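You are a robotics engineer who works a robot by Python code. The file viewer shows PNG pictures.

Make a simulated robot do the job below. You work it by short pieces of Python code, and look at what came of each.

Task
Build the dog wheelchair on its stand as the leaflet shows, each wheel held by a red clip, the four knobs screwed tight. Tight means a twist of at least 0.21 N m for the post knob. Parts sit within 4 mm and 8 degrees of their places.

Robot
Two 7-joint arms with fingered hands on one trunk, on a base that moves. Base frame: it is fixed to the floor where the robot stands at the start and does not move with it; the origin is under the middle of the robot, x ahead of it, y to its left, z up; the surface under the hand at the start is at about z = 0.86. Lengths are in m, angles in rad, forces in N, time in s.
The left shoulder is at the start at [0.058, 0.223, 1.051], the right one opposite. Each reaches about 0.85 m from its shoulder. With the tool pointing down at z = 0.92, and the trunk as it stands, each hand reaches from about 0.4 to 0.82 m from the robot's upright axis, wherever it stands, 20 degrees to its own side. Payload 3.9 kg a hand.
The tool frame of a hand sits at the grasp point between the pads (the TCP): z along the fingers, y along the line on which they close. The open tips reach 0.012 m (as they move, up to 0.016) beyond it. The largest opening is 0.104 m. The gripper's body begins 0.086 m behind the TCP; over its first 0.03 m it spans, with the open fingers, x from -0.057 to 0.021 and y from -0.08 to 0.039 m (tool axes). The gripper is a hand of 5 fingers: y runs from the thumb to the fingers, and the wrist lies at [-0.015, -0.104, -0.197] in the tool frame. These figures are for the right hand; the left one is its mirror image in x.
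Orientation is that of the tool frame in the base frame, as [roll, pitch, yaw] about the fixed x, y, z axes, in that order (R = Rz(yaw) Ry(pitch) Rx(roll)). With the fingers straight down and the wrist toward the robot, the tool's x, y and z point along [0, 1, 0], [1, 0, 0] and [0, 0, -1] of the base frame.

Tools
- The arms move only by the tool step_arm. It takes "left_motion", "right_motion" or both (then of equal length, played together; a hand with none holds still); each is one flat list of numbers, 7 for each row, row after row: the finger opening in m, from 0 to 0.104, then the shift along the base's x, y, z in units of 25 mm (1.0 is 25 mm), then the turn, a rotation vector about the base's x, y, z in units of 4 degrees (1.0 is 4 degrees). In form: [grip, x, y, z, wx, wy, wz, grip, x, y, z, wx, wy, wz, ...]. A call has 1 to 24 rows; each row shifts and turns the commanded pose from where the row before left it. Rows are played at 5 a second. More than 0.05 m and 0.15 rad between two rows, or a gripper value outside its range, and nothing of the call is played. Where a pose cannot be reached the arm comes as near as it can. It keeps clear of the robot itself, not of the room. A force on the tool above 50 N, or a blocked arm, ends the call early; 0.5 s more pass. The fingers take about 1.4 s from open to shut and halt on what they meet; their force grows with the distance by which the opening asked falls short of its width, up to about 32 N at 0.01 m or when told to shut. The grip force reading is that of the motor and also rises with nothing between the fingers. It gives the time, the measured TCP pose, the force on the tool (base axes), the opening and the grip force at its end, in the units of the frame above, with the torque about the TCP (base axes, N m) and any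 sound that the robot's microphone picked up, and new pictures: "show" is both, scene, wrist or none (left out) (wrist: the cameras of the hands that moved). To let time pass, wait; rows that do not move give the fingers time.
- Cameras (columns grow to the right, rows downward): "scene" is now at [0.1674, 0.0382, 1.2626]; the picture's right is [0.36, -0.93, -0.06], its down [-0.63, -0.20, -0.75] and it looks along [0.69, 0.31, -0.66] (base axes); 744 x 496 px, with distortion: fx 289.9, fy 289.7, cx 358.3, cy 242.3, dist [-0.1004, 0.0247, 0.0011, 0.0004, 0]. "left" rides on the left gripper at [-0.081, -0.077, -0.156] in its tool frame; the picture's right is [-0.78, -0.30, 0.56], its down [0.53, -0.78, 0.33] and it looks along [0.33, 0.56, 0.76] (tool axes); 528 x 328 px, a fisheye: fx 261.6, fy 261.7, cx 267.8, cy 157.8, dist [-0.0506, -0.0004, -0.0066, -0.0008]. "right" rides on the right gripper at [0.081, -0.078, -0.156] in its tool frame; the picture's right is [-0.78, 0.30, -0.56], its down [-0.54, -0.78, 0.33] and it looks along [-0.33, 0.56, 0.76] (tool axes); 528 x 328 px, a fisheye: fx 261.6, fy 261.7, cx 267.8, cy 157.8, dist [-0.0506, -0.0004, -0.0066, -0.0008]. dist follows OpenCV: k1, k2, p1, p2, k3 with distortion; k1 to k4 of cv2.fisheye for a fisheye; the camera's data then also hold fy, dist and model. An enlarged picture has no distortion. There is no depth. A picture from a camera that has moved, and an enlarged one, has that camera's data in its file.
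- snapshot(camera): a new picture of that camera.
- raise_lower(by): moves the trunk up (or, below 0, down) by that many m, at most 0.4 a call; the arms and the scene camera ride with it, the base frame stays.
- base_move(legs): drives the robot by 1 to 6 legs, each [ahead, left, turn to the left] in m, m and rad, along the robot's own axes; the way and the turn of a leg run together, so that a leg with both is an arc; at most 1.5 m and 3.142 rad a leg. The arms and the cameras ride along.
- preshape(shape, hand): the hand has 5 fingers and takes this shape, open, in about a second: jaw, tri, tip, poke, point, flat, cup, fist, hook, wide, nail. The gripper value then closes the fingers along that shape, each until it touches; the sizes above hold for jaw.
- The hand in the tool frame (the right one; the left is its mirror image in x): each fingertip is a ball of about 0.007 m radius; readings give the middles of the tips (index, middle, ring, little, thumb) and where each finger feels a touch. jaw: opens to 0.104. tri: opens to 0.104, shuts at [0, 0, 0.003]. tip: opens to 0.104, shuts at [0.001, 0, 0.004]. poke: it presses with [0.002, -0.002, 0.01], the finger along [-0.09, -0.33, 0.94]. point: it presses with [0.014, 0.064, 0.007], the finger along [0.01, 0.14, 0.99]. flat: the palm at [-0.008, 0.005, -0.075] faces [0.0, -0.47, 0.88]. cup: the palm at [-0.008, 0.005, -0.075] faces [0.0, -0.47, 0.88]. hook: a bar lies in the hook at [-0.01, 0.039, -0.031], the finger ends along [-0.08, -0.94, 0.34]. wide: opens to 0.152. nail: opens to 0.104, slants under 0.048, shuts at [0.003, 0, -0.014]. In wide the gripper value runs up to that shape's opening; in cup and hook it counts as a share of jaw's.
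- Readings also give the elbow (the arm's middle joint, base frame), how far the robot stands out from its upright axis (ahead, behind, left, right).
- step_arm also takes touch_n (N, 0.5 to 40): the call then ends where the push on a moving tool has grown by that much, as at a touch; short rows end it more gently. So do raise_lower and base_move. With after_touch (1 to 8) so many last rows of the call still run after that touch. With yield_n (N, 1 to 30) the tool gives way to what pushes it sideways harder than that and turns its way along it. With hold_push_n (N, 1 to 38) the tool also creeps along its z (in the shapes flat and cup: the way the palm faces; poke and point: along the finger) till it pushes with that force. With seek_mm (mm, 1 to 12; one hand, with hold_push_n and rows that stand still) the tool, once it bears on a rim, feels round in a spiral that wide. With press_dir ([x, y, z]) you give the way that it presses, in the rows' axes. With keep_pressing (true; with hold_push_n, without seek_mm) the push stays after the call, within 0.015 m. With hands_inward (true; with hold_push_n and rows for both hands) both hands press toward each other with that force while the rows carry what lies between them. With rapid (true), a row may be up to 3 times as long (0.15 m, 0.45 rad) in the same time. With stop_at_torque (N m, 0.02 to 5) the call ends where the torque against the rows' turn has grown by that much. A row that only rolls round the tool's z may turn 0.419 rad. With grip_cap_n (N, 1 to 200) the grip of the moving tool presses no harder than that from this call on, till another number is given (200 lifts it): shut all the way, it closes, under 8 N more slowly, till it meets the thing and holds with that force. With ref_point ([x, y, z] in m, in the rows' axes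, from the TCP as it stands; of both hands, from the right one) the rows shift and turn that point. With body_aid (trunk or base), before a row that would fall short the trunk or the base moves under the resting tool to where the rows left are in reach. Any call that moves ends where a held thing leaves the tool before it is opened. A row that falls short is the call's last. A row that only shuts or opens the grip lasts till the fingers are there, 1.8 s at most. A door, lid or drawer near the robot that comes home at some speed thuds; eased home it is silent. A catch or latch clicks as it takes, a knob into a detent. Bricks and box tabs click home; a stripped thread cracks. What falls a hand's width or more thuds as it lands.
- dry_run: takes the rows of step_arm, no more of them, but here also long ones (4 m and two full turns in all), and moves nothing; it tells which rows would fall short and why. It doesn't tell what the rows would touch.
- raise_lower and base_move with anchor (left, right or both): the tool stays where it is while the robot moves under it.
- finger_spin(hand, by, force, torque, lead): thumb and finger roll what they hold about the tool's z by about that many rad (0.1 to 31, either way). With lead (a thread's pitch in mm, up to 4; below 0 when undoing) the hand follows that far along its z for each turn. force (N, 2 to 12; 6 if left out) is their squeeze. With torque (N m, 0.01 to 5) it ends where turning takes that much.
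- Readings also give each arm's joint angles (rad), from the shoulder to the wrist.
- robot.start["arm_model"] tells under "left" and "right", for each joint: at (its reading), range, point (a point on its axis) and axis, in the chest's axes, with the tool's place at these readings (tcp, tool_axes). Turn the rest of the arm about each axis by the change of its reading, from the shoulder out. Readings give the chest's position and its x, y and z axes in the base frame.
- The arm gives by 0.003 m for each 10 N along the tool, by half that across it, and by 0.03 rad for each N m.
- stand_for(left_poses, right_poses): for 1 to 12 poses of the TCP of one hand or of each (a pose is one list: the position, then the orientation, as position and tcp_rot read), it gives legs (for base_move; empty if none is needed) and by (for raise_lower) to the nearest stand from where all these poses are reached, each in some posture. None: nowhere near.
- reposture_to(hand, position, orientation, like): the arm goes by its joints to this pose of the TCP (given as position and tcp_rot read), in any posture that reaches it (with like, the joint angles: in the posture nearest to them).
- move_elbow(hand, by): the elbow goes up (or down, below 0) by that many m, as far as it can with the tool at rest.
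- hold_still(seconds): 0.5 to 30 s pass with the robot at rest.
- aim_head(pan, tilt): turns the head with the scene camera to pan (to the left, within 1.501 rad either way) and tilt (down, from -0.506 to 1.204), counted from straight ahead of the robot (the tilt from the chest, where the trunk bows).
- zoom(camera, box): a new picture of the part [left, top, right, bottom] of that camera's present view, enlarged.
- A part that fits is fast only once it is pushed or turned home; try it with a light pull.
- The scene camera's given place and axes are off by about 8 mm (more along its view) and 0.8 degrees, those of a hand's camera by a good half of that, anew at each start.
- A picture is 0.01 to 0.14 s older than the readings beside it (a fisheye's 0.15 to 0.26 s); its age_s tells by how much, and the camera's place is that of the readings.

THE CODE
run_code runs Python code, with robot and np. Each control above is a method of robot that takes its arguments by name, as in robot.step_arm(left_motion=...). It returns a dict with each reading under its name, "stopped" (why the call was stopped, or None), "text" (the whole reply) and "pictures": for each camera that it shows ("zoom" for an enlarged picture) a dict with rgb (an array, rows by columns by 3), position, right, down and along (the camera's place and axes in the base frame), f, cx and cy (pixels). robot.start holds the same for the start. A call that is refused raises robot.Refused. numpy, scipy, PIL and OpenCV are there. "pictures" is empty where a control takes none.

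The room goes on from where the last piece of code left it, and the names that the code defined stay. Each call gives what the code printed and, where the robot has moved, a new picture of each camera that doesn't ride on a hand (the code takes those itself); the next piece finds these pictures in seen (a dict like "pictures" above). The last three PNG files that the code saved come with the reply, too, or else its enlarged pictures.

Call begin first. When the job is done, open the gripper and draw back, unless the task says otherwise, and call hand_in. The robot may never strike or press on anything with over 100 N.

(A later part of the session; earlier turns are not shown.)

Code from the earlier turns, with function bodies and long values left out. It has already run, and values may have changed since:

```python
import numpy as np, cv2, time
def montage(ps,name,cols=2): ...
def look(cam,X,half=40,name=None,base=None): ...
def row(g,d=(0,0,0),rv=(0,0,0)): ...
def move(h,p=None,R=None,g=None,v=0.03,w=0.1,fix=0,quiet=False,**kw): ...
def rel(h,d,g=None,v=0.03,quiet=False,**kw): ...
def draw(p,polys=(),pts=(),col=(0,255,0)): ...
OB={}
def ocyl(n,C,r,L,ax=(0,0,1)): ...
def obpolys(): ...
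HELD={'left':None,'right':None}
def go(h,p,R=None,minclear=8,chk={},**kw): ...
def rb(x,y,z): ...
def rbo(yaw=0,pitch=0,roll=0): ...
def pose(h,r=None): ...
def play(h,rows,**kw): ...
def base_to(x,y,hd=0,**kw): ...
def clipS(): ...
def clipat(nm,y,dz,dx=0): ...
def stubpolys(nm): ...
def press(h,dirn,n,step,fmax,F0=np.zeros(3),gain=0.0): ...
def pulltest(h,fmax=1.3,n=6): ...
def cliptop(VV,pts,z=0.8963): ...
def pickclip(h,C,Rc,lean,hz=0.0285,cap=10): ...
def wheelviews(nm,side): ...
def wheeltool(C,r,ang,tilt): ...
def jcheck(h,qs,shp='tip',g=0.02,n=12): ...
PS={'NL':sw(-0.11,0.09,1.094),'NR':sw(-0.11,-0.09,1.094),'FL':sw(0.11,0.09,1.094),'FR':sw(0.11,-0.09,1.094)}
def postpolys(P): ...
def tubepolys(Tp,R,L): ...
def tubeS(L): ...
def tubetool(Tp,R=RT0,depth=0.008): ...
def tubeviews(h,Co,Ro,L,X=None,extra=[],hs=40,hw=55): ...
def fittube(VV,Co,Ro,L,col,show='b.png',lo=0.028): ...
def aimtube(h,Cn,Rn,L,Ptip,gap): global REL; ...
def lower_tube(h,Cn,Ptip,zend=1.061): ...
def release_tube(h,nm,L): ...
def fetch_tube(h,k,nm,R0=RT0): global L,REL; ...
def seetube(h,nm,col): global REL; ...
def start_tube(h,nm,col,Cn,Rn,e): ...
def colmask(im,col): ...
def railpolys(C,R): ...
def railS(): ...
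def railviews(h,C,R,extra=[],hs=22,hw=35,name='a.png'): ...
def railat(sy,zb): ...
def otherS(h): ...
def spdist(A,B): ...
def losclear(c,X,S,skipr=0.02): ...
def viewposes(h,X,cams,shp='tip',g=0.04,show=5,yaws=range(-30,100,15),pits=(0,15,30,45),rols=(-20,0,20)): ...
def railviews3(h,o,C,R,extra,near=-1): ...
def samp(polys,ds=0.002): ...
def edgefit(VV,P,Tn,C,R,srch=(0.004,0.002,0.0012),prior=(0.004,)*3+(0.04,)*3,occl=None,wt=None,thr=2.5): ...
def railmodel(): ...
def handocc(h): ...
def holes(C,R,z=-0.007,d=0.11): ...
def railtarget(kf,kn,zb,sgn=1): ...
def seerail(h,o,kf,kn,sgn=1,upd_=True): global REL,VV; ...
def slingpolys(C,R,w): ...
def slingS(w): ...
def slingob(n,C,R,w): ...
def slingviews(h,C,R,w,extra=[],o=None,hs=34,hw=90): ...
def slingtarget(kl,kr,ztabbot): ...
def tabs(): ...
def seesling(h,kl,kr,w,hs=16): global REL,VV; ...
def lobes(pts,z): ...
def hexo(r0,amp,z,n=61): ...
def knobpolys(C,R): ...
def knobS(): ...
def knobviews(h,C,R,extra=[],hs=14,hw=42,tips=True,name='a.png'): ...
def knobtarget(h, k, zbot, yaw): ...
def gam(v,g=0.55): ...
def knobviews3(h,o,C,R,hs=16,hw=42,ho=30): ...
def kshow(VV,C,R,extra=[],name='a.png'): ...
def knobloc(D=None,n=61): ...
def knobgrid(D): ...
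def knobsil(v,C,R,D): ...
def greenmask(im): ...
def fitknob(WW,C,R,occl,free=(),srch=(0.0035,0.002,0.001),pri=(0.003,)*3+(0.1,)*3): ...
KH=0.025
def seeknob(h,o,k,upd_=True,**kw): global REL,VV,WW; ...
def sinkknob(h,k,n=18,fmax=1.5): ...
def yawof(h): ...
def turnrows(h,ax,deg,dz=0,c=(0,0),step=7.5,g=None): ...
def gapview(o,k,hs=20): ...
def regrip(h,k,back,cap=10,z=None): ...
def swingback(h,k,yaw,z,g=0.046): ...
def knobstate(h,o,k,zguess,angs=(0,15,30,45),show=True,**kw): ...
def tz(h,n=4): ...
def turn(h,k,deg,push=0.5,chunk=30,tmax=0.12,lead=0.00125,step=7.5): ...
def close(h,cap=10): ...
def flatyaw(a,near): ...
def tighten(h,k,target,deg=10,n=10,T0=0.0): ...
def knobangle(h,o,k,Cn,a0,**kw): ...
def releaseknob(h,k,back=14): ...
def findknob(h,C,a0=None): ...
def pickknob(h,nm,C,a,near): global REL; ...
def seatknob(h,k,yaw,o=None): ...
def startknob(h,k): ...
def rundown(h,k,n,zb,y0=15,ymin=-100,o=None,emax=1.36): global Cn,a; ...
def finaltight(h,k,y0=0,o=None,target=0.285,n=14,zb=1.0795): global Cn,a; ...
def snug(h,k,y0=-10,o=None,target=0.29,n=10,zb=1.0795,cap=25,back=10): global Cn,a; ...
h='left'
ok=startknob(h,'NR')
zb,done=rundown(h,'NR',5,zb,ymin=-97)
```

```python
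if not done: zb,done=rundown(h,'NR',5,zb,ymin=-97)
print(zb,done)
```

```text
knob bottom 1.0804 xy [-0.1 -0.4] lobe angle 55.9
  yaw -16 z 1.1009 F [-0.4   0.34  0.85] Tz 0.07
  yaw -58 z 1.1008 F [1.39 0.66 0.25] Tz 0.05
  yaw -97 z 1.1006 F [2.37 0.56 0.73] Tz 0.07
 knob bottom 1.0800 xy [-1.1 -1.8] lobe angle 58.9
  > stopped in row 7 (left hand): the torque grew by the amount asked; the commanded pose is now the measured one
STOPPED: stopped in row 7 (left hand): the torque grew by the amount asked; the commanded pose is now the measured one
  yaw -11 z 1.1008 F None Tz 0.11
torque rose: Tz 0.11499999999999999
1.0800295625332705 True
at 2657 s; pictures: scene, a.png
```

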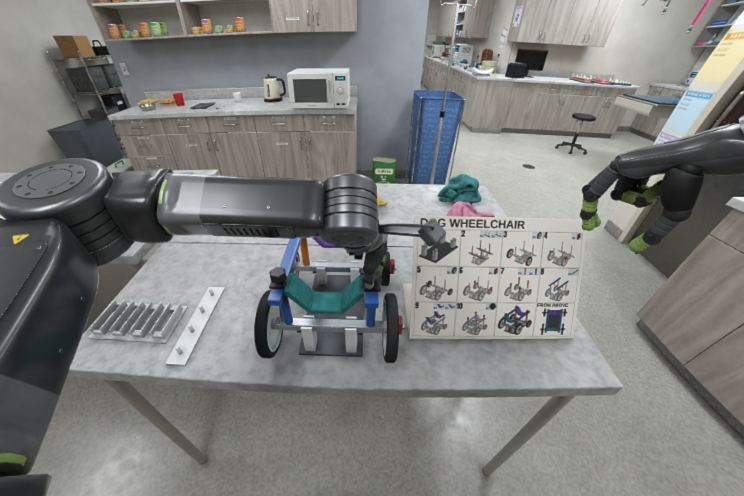

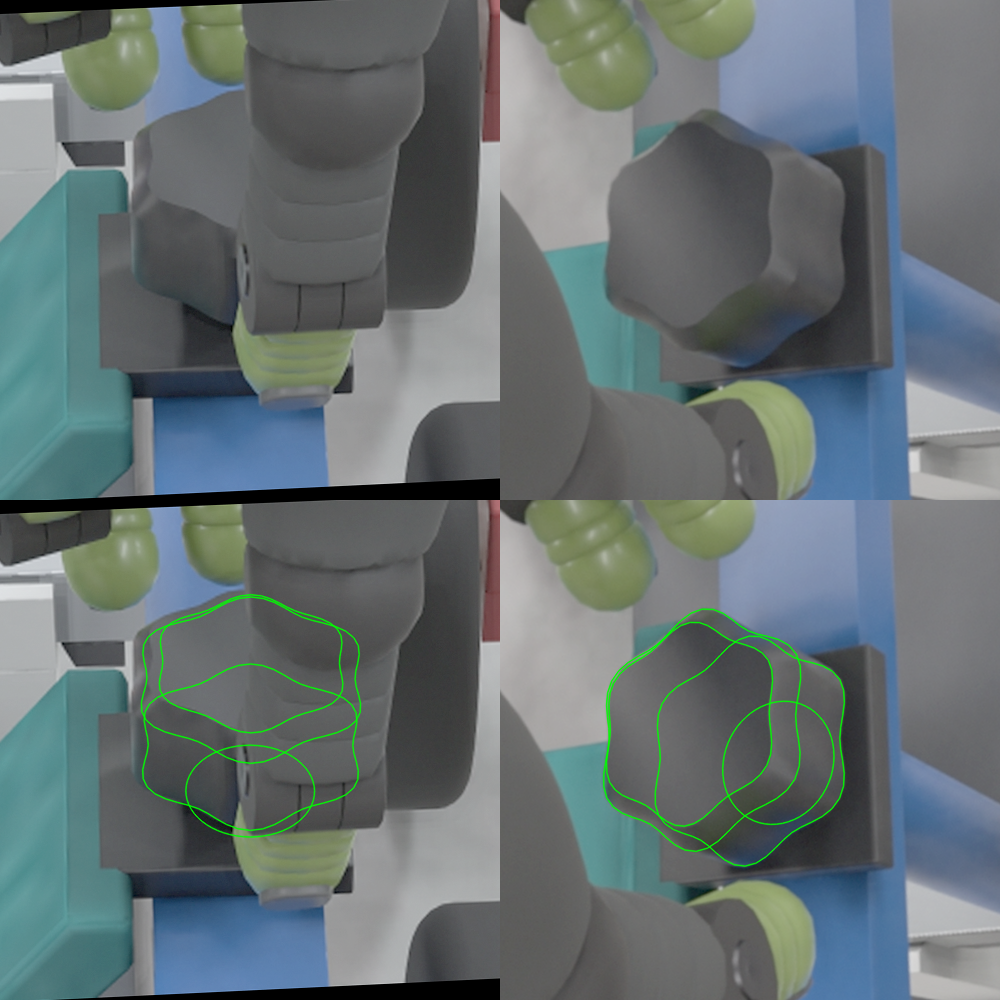

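```python
t=tighten(h,'NR',0.17,8,5)
play(h,turnrows(h,PS['NR'],6,step=3))
snug('left','NR',y0=5,target=0.285,n=16)
```

```text
yaw -19 F [-0.91  0.52 -0.15] Tz 0.11 then 0.127 I [-9. 19.  4.] M [ 9. 18.  3.] T [  1. -20.   4.] gf 10.9
  yaw -27 F [-0.33 -0.18  0.46] Tz 0.14 then 0.130 I [-8. 20.  5.] M [ 9. 18.  3.] T [  1. -20.   4.] gf 10.9
  yaw -34 F [2.41 0.58 0.26] Tz 0.20 then 0.187 I [-8. 20.  5.] M [ 9. 18.  3.] T [ -0. -20.   3.] gf 11.0
 knob bottom 1.0790 xy [ 0.2 -1. ] lobe angle 12.1
zero 0.003
   knob angle 11.7
  yaw -22 F [-0.05  2.28 -0.07] Tz 0.08 then 0.077 I [-10.  18.   4.] M [10. 16.  3.] T [ -1. -20.   3.] gf 25.0
   knob angle 11.7
  yaw -25 F [ 0.11  1.95 -0.15] Tz 0.17 then 0.180 I [-9. 20.  4.] M [ 9. 15.  2.] T [  1. -21.   2.] gf 25.5
   knob angle 8.8
  yaw -30 F [0.54 1.31 0.19] Tz 0.24 then 0.153 I [-9. 20.  4.] M [ 8. 16.  4.] T [  0. -20.   3.] gf 25.5
   knob angle 5.6
  yaw -33 F [0.82 2.46 0.58] Tz 0.16 then 0.160 I [-8. 19.  4.] M [ 8. 16.  4.] T [ -1. -20.   3.] gf 24.4
   knob angle 5.4
  yaw -38 F [-0.99  0.79  0.22] Tz 0.19 then 0.213 I [-8. 19.  4.] M [ 9. 16.  4.] T [ -0. -20.   3.] gf 25.0
   knob angle 0.3
  yaw -41 F [-0.88  0.84  0.2 ] Tz 0.19 then 0.220 I [-8. 19.  4.] M [ 9. 16.  4.] T [  1. -20.   2.] gf 25.4
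   knob angle -3.3
  yaw -46 F [-0.63  0.9   0.05] Tz 0.20 then 0.207 I [-7. 19.  4.] M [ 9. 16.  4.] T [  1. -20.   2.] gf 24.9
   knob angle -4.8
  yaw -49 F [-0.14  0.74 -0.1 ] Tz 0.25 then 0.223 I [-10.  19.   3.] M [ 9. 16.  4.] T [  3. -20.   2.] gf 24.7
   knob angle -12.8
  yaw -53 F [0.84 1.51 0.18] Tz 0.24 then 0.197 I [-8. 20.  4.] M [10. 15.  5.] T [  2. -20.   4.] gf 25.6
   knob angle -12.3
  yaw -57 F [ 2.84  0.85 -0.17] Tz 0.24 then 0.243 I [-8. 20.  4.] M [10. 15.  5.] T [ -0. -20.   3.] gf 25.0
   knob angle -14.0
  yaw -61 F [13.28  0.28  0.  ] Tz 0.23 then 0.113 I [-11.  17.   6.] M [10.  5.  2.] T [12. -6. -0.] gf 8.9
   knob angle -15.8
  yaw -65 F [13.86 -0.06 -0.59] Tz 0.01 then 0.030 I [-10.  17.   6.] M [9. 6. 2.] T [ 9. -7. -1.] gf 8.1
   knob angle -16.0
   knob angle -15.8
knob turned 27.5
at 2718 s; pictures: scene, a.png
```

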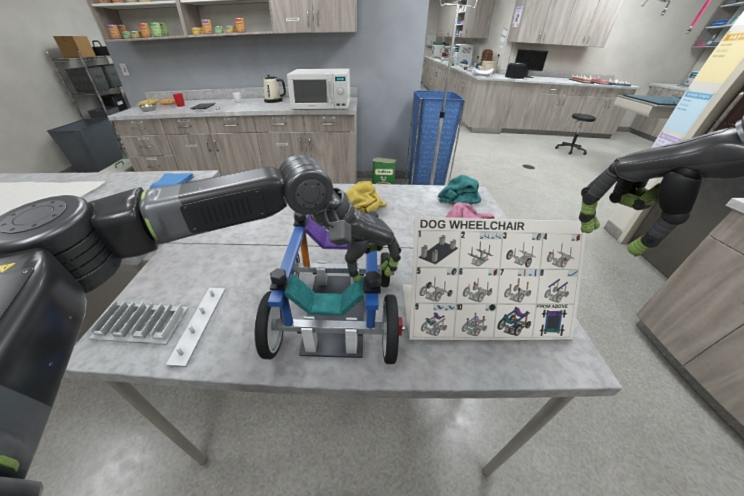

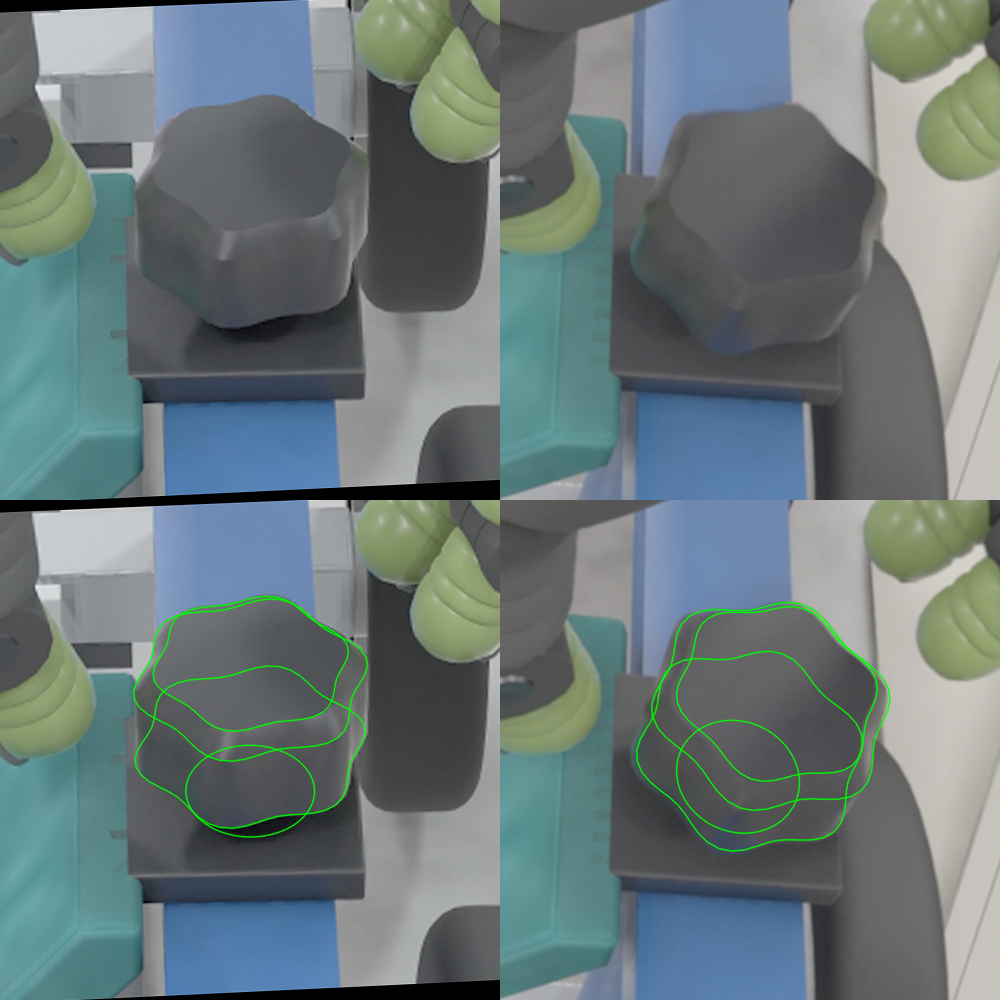

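```python
swingback(h,'NR',14,1.0795+KH-0.002)
cs=[]
for y in (14,-16,14):
    swingback(h,'NR',y,1.125)
    Cn,a=knobstate(h,None,'NR',1.0795);cs.append(Cn)
print(np.mean(cs,0)-PS['NR'])
```

```text
knob bottom 1.0802 xy [-0.2 -0.2] lobe angle 44.0
 knob bottom 1.0809 xy [-0.8  0.1] lobe angle 44.1
 knob bottom 1.0801 xy [-0.1 -0.5] lobe angle 44.7
[-0.0004 -0.0002  0.0102]
at 2727 s; pictures: scene, a.png
```

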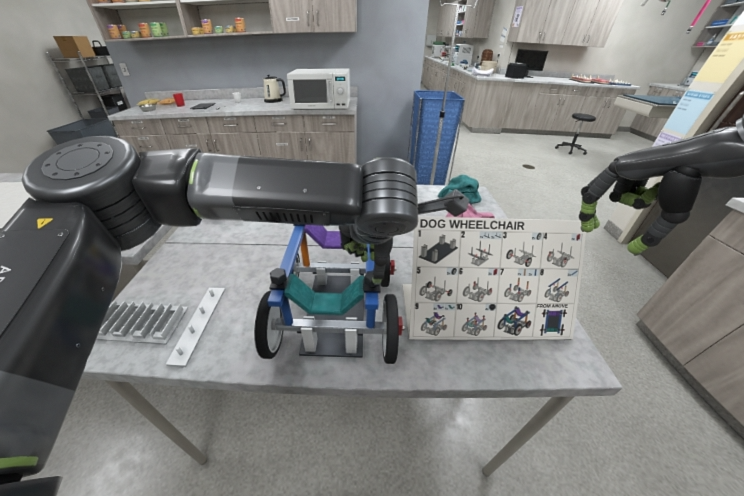

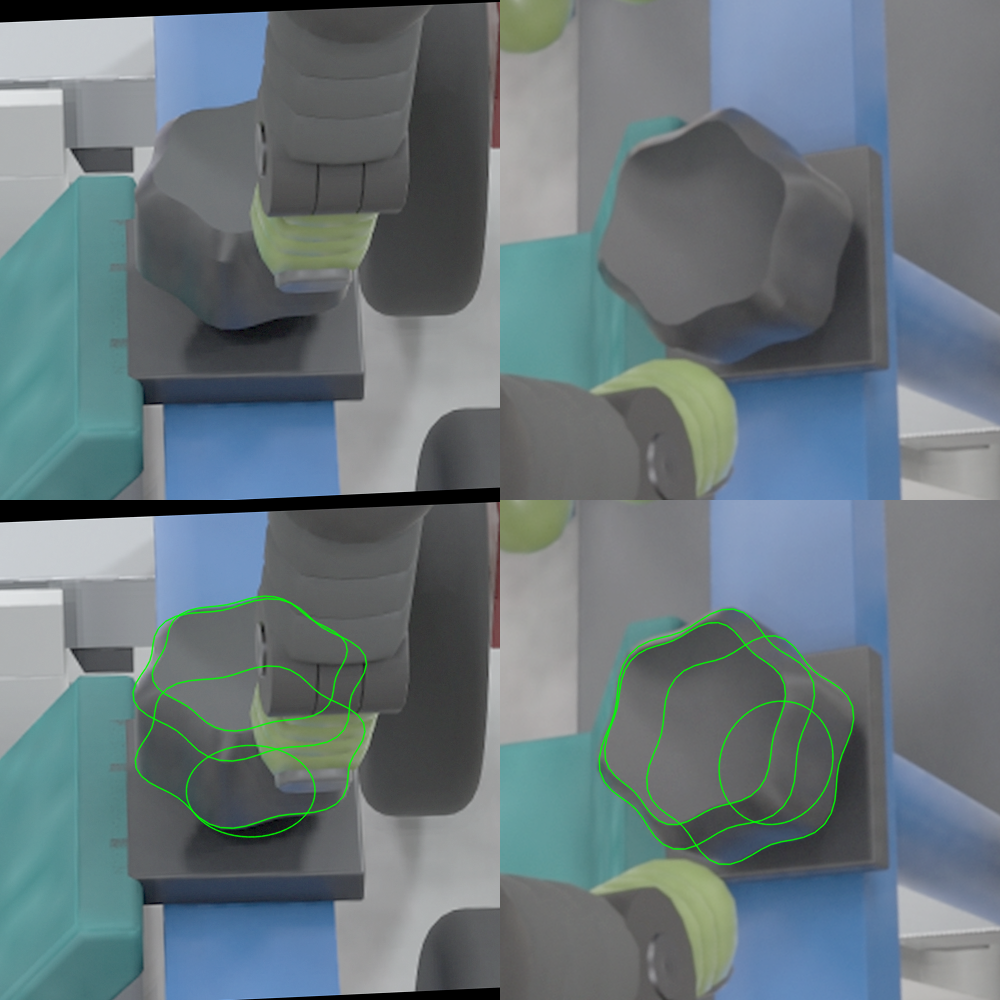

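```python
PS['NR'][:2]+=[-0.0003,-0.0002]
snug('left','NR',y0=14,target=0.285,n=7,cap=24)
```

```text
knob bottom 1.0802 xy [ 0.  -0.2] lobe angle 45.0
zero 0.006
   knob angle 44.7
  yaw 11 F [ 0.33  0.48 -0.21] Tz -0.01 then -0.022 I [-8. 19.  3.] M [ 9. 17.  3.] T [ -1. -22.   3.] gf 16.5
   knob angle 44.7
  yaw 8 F [-1.08  2.26  0.18] Tz 0.17 then 0.144 I [-11.  19.   5.] M [ 9. 19.  3.] T [ -1. -19.   3.] gf 24.3
   knob angle 44.2
  yaw 4 F [ 2.06  0.6  -0.21] Tz 0.18 then 0.148 I [-9. 19.  4.] M [10. 18.  4.] T [  0. -20.   3.] gf 23.8
   knob angle 44.2
  yaw -0 F [-0.   -0.91  0.22] Tz 0.21 then 0.188 I [-8. 20.  4.] M [ 9. 17.  4.] T [  0. -20.   3.] gf 24.0
   knob angle 44.3
  yaw -4 F [-0.01  0.17  0.28] Tz 0.25 then 0.254 I [-8. 20.  4.] M [ 9. 17.  4.] T [  0. -20.   3.] gf 24.6
   knob angle 42.4
  yaw -9 F [ 0.01 -2.86  0.53] Tz 0.24 then 0.258 I [-8. 20.  4.] M [ 9. 17.  4.] T [  0. -20.   3.] gf 23.8
   knob angle 38.7
  yaw -12 F [-0.1  -0.05  0.15] Tz 0.26 then 0.264 I [-8. 20.  4.] M [ 9. 17.  4.] T [  1. -20.   2.] gf 24.3
   knob angle 35.2
after easing back: Tz 0.09
   knob angle 35.5
knob turned 9.2
at 2763 s; pictures: scene, a.png
```

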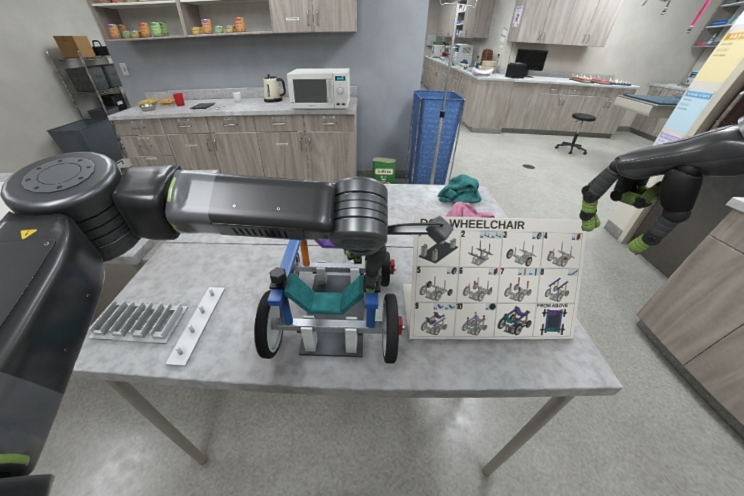

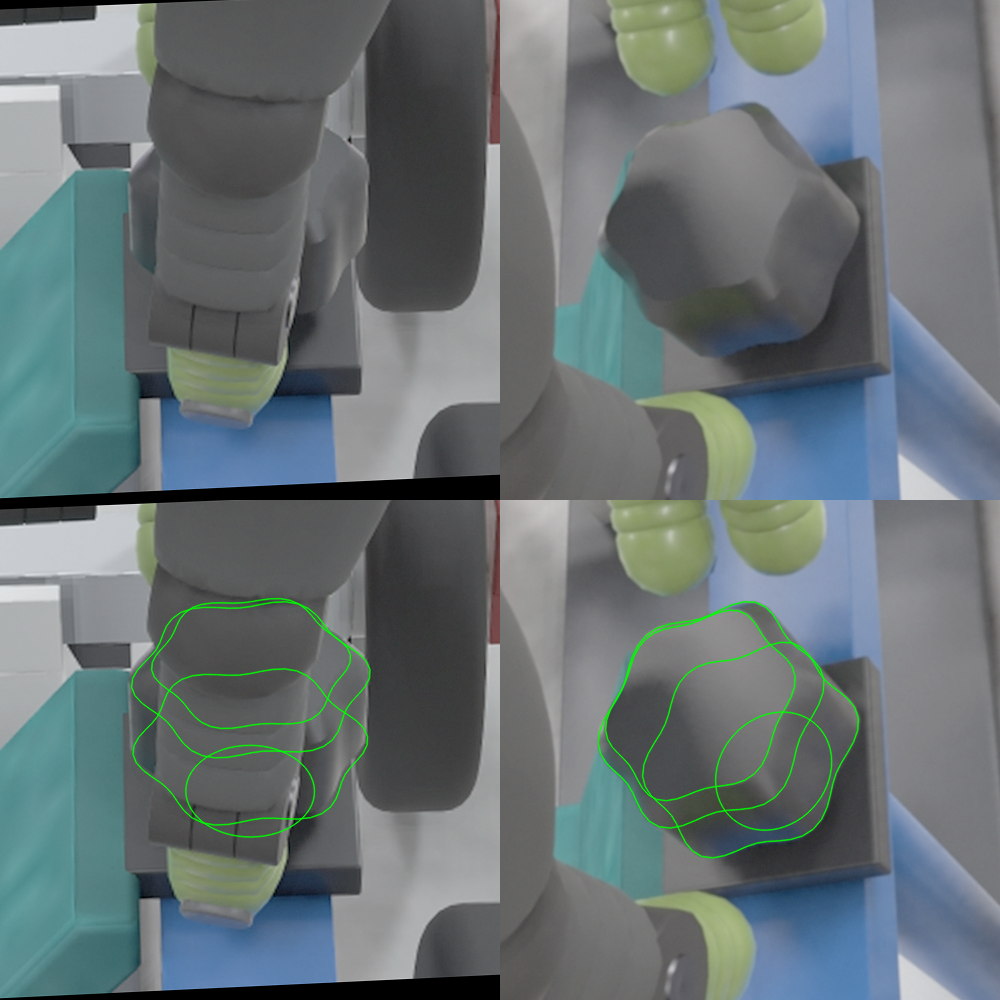

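```python
snug('left','NR',y0=5,target=0.29,n=7,cap=24)
```

```text
knob bottom 1.0793 xy [ 0.  -0.9] lobe angle 34.8
zero 0.002
   knob angle 35.3
  yaw 1 F [-1.7   3.02  0.16] Tz 0.07 then 0.122 I [-9. 19.  4.] M [ 9. 17.  3.] T [ -1. -20.   2.] gf 24.1
   knob angle 35.9
  yaw -2 F [1.53 1.92 0.  ] Tz 0.17 then 0.162 I [-8. 19.  4.] M [10. 16.  4.] T [  0. -19.   3.] gf 23.9
   knob angle 34.9
  yaw -6 F [-0.33  3.56  0.23] Tz 0.26 then 0.238 I [-7. 19.  4.] M [ 9. 17.  4.] T [  0. -19.   3.] gf 23.7
   knob angle 34.3
  yaw -10 F [-0.96  3.35  0.12] Tz 0.29 then 0.298 I [-8. 20.  4.] M [ 9. 15.  3.] T [  1. -20.   3.] gf 23.6
   knob angle 31.9
after easing back: Tz 0.14
   knob angle 32.9
knob turned 2.4
at 2788 s; pictures: scene, a.png
```

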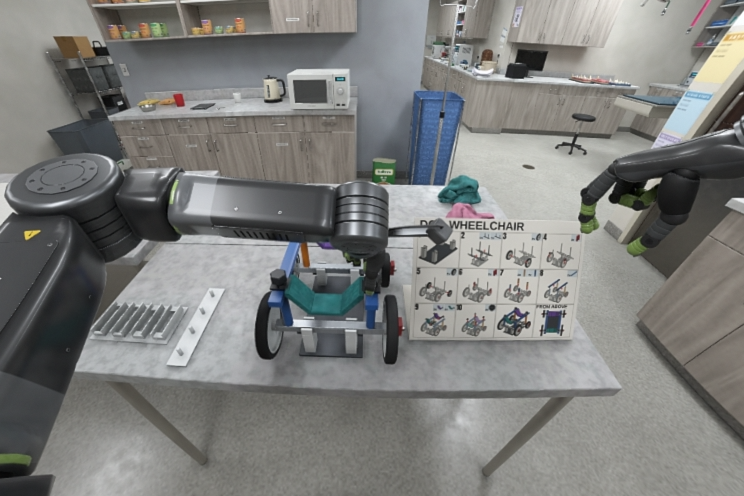

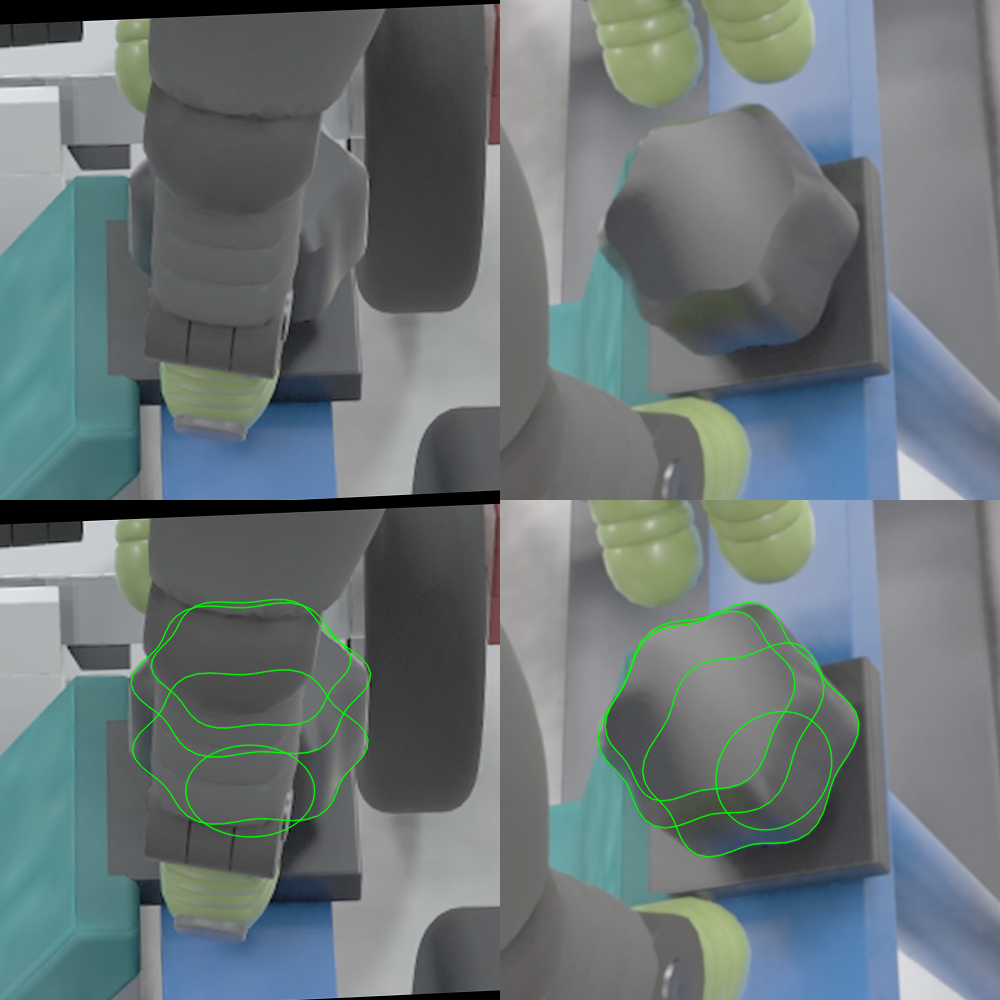

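```python
play(h,[row(0.05)]*2);HELD[h]=None
ocyl('knobOnNR',np.r_[PS['NR'][:2],1.092],0.0165,0.025)
rel(h,(0,0,0.04),v=0.012,quiet=True);p,R=pose(h);move(h,[p[0],p[1],1.22],R,quiet=True)
go(h,rb(0.38,0.3,1.28),rbo(-30))
r1=robot.zoom(camera='scene',box=[230,190,440,380]);r2=robot.zoom(camera='scene',box=[400,205,600,350])
from PIL import Image
Image.fromarray(r1['pictures']['zoom']['rgb']).save('a.png');Image.fromarray(r2['pictures']['zoom']['rgb']).save('b.png')
```

```text
left p [0.3133 0.238  1.2811] yaw,pitch,roll -30.4 -0.1 -0.2 F [ 0.1 -0.1 -0.7] T [ 0.04 -0.02  0.01] gap 0.0483 gf 0.1
at 2794 s; pictures: scene, a.png, b.png
```

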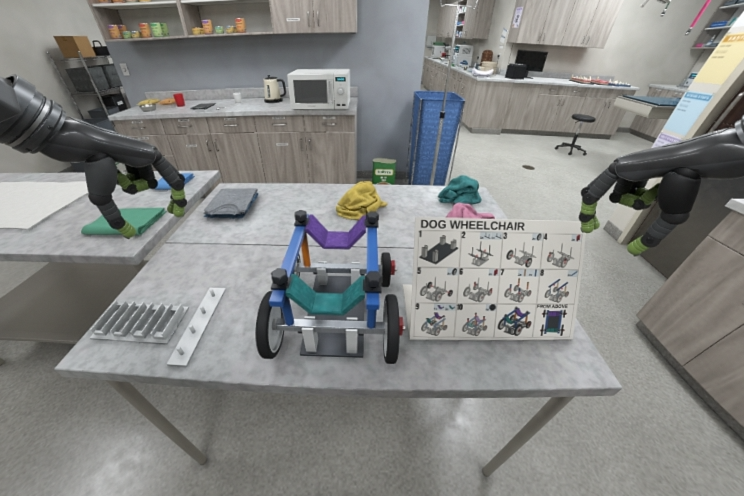

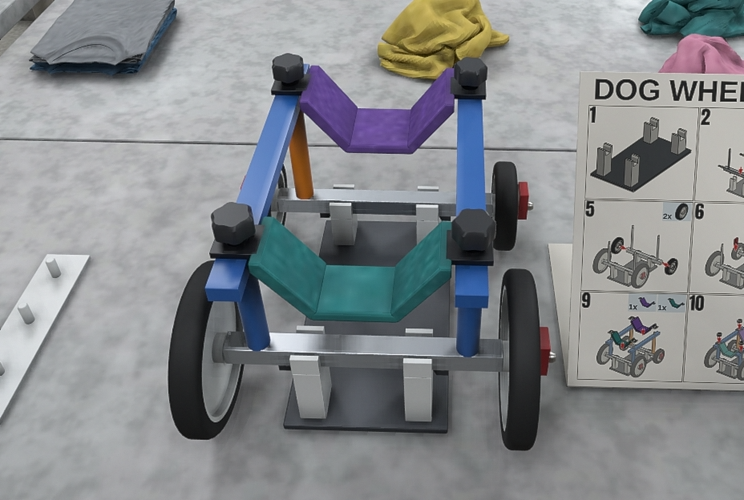

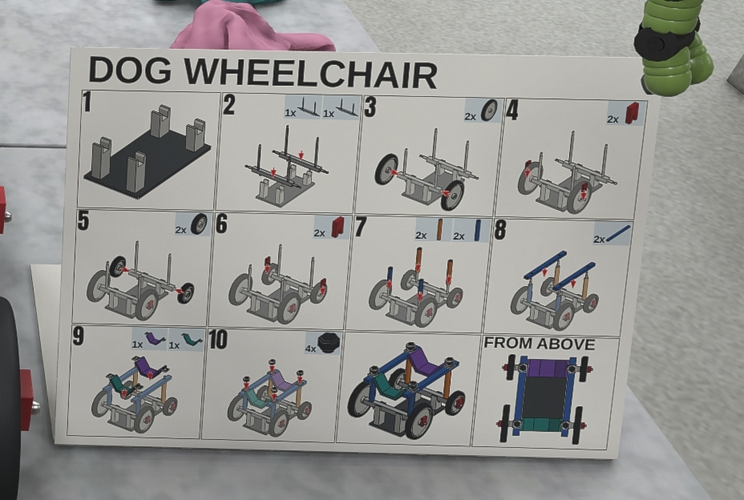

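```python
def obc(nm):
    o=OB[nm];return o
print(OB['clipNR'],OB['clipFL'],OB['A1bar'],OB['A2bar'],OB['leaf'],sep='\n')
base_to(-0.05,-0.2,0)
pts={'clipNR':[0.408,-0.135,0.945],'clipFR':[0.628,-0.13,0.945],'near':[0.406,0.027,0.935],'far':[0.626,0.031,0.935]}
ps=[]
for k_,X in pts.items():
    ps.append(look('scene',np.array(X),half=22 if 'clip' in k_ else 55))
montage(ps,'a.png',cols=2)
```

```text
('box', array([ 0.4092, -0.1264,  0.9532]), array([0.012 , 0.005 , 0.0177]), array([[ 0.9998, -0.0218,  0.    ],
       [ 0.0218,  0.9998,  0.    ],
       [ 0.    ,  0.    ,  1.    ]]))
('box', array([0.6224, 0.1848, 0.9282]), array([0.012 , 0.005 , 0.0177]), array([[ 0.9998, -0.0218,  0.    ],
       [ 0.0218,  0.9998,  0.    ],
       [ 0.    ,  0.    ,  1.    ]]))
('box', array([0.4058, 0.0268, 0.946 ]), array([0.01, 0.12, 0.01]), array([[ 0.9998, -0.0218,  0.    ],
       [ 0.0218,  0.9998,  0.    ],
       [ 0.    ,  0.    ,  1.    ]]))
('box', array([0.6258, 0.0316, 0.921 ]), array([0.01, 0.12, 0.01]), array([[ 0.9998, -0.0218,  0.    ],
       [ 0.0218,  0.9998,  0.    ],
       [ 0.    ,  0.    ,  1.    ]]))
('box', array([ 0.5203, -0.3719,  0.992 ]), array([0.0025, 0.21  , 0.15  ]), array([[ 0.8658, -0.0218,  0.4999],
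       [ 0.0189,  0.9998,  0.0109],
       [-0.5   ,  0.    ,  0.866 ]]))
base [-0.048  -0.2009] -0.1 None
at 2796 s; pictures: scene, a.png
```

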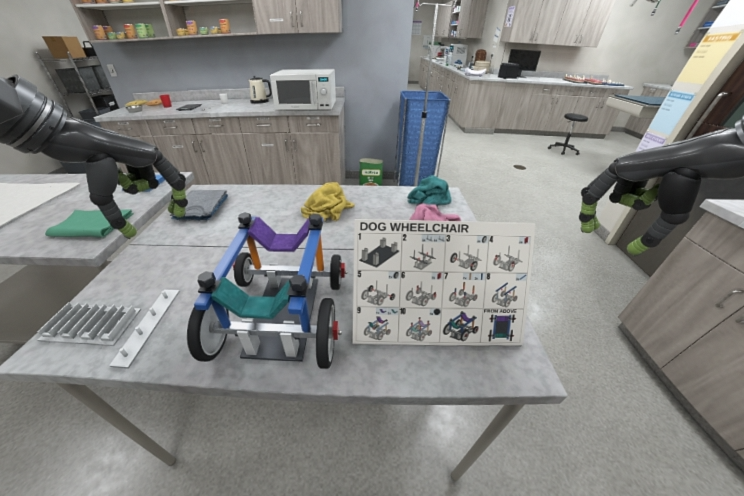

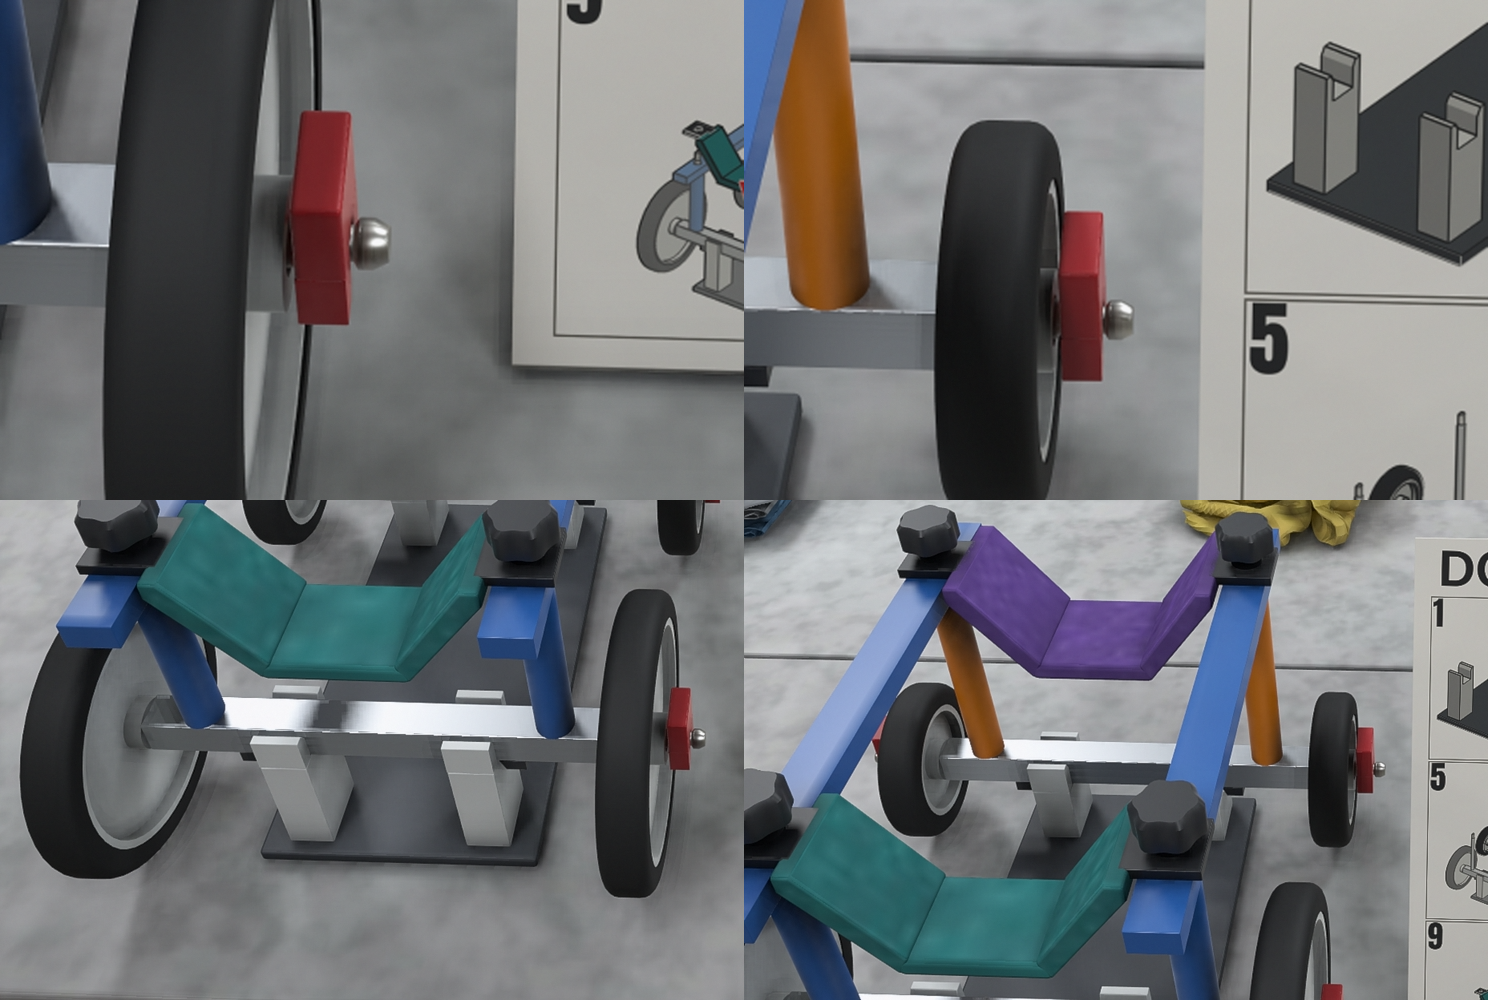

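```python
base_to(-0.05,0.26,0)
ps=[look('scene',OB['clipNL'][1],half=22),look('scene',OB['clipFL'][1],half=22),look('scene',np.array([0.406,0.027,0.96]),half=60),look('scene',np.array([0.626,0.031,0.98]),half=50)]
montage(ps,'a.png',cols=2)
base_to(0.0,0.03,0)
p=look('scene',np.array([0.5,0.03,0.98]),half=110)
montage([p,draw(p,obpolys())],'b.png',cols=2)
```

```text
base [-0.0459  0.2703] -0.7 None
base [-0.005   0.0372] 0.0 None
at 2802 s; pictures: scene, a.png, b.png
```

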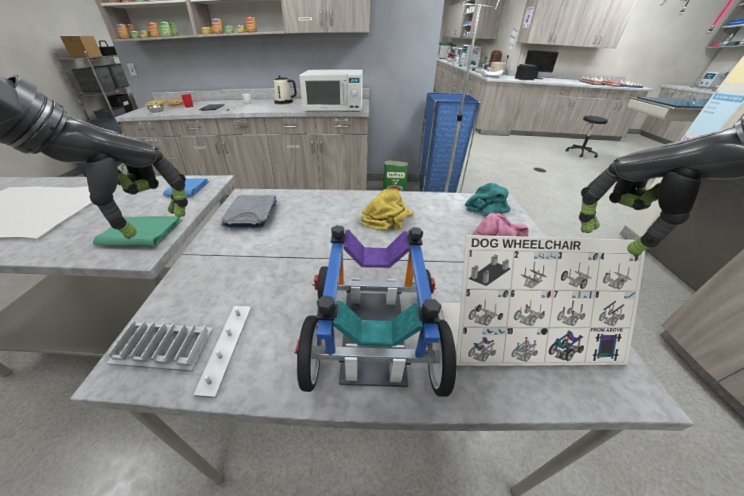

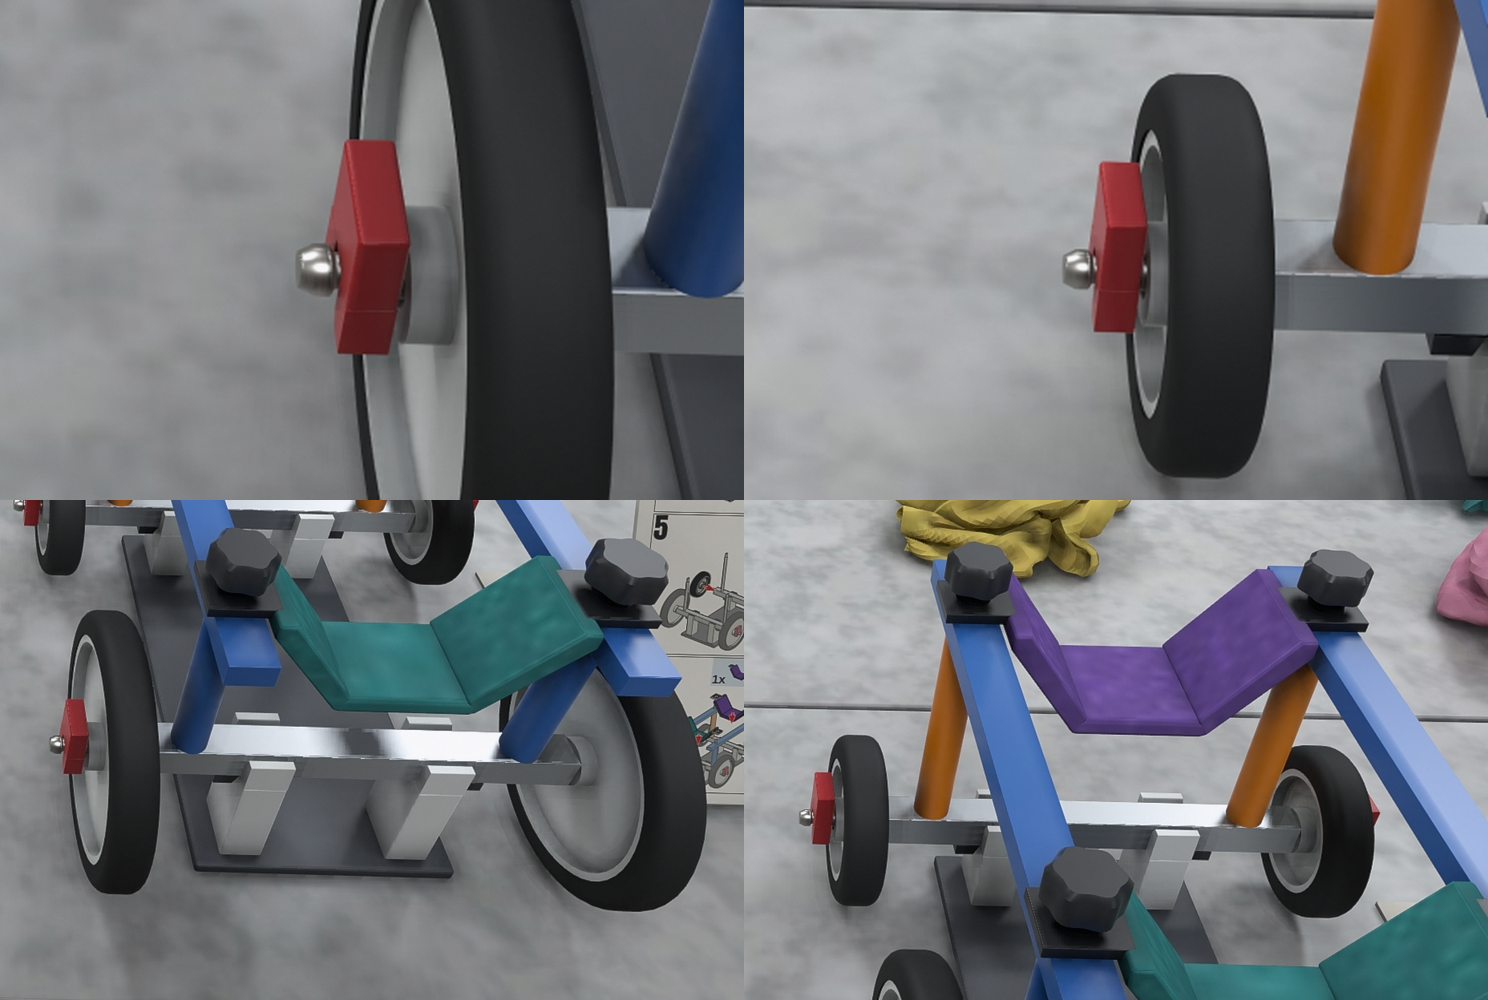

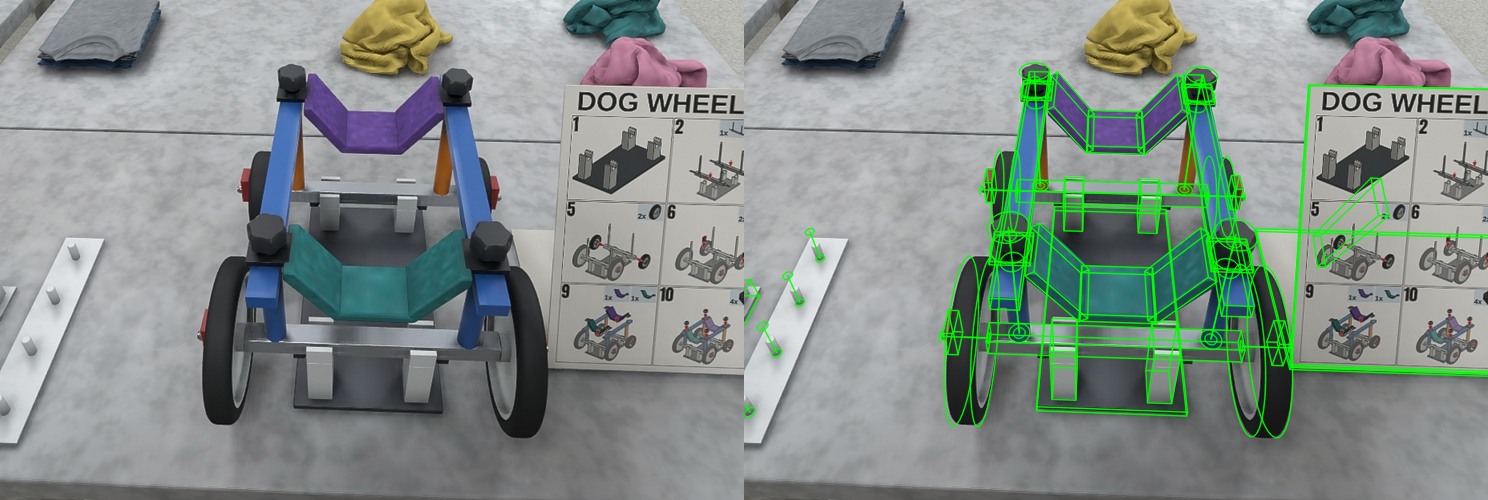

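```python
from PIL import Image
s0=robot.start['pictures']['scene']['rgb']
base_to(-0.2,0.0,0)
robot.step_arm(left_motion=[0.09,0,0,0,0,0,0]*2,right_motion=[0.09,0,0,0,0,0,0]*2)
r=robot.hold_still(seconds=2);print(r['text'][:900])
z=robot.zoom(camera='scene',box=[60,140,640,400])
Image.fromarray(s0).save('a.png');Image.fromarray(z['pictures']['zoom']['rgb']).save('b.png')
```

```text
base [-0.1968  0.0015] -0.4 None
clock: 2808.5
left_position: [0.0973, 0.3386, 1.2819]
left_tcp_rot: [-3.14, 0.002, 1.32]
left_force: [0.3, -1.1, 0.8]
left_mean force: [-0.09, 0.09, -0.08]
left_ft_torque: [0.01, 0.04, 0.01]
left_finger_gap: 0.091
left_grasp_force: 0.0
left_shape: tri
left_fingertips: [[-0.0079, 0.0522, 0.0043], [0.0088, 0.0531, 0.004], [0.0256, -0.0068, -0.055], [0.0356, -0.008, -0.062], [0.0005, -0.0535, 0.0031]]
left_joint angles: [2.014, 1.295, -1.328, 1.957, 1.82, -1.501, 0.237]
left_elbow: [-0.2265, 0.4909, 1.3137]
right_position: [0.2563, -0.2442, 1.2808]
right_tcp_rot: [-3.138, 0.0, 2.365]
right_force: [0.2, 0.2, 0.2]
right_mean force: [-0.01, -0.13, 0.23]
right_ft_torque: [-0.01, -0.03, 0.0]
right_finger_gap: 0.0884
right_grasp_force: 0.1
right_shape: tri
right_fingertips: [[0.0091, 0.0526, 0.0047], [-0.0076, 0.0513, 0.0051], [-0.0244, -0.0072, -0.0553], [-0.0357, -0.0078, -0.0622], [0.0002, -0.
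at 2809 s; pictures: scene, a.png, b.png
```

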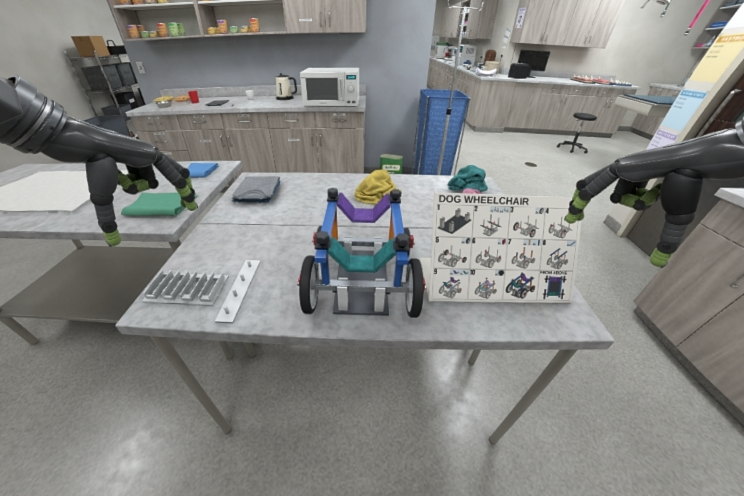

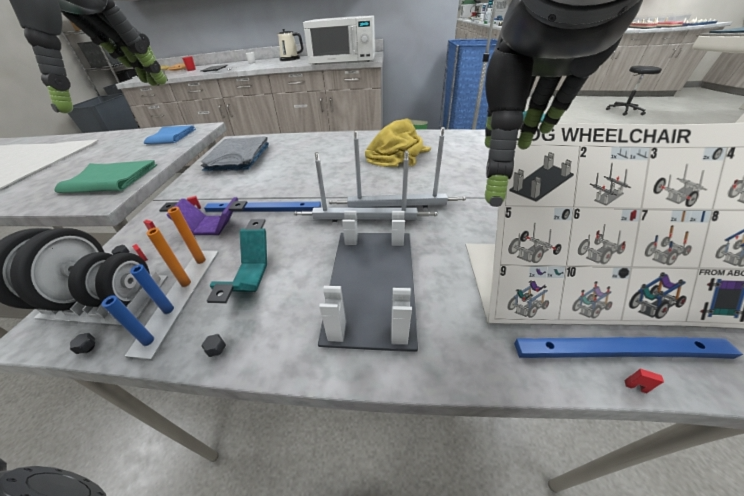

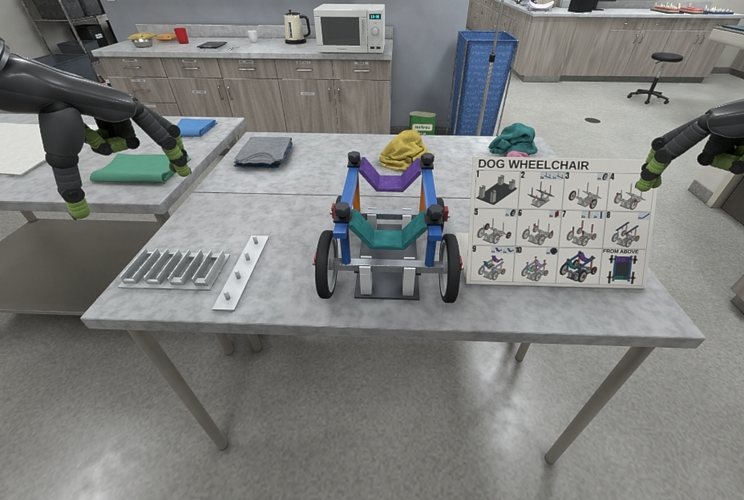

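Request:
hand_in()

```text
Handed in.
```

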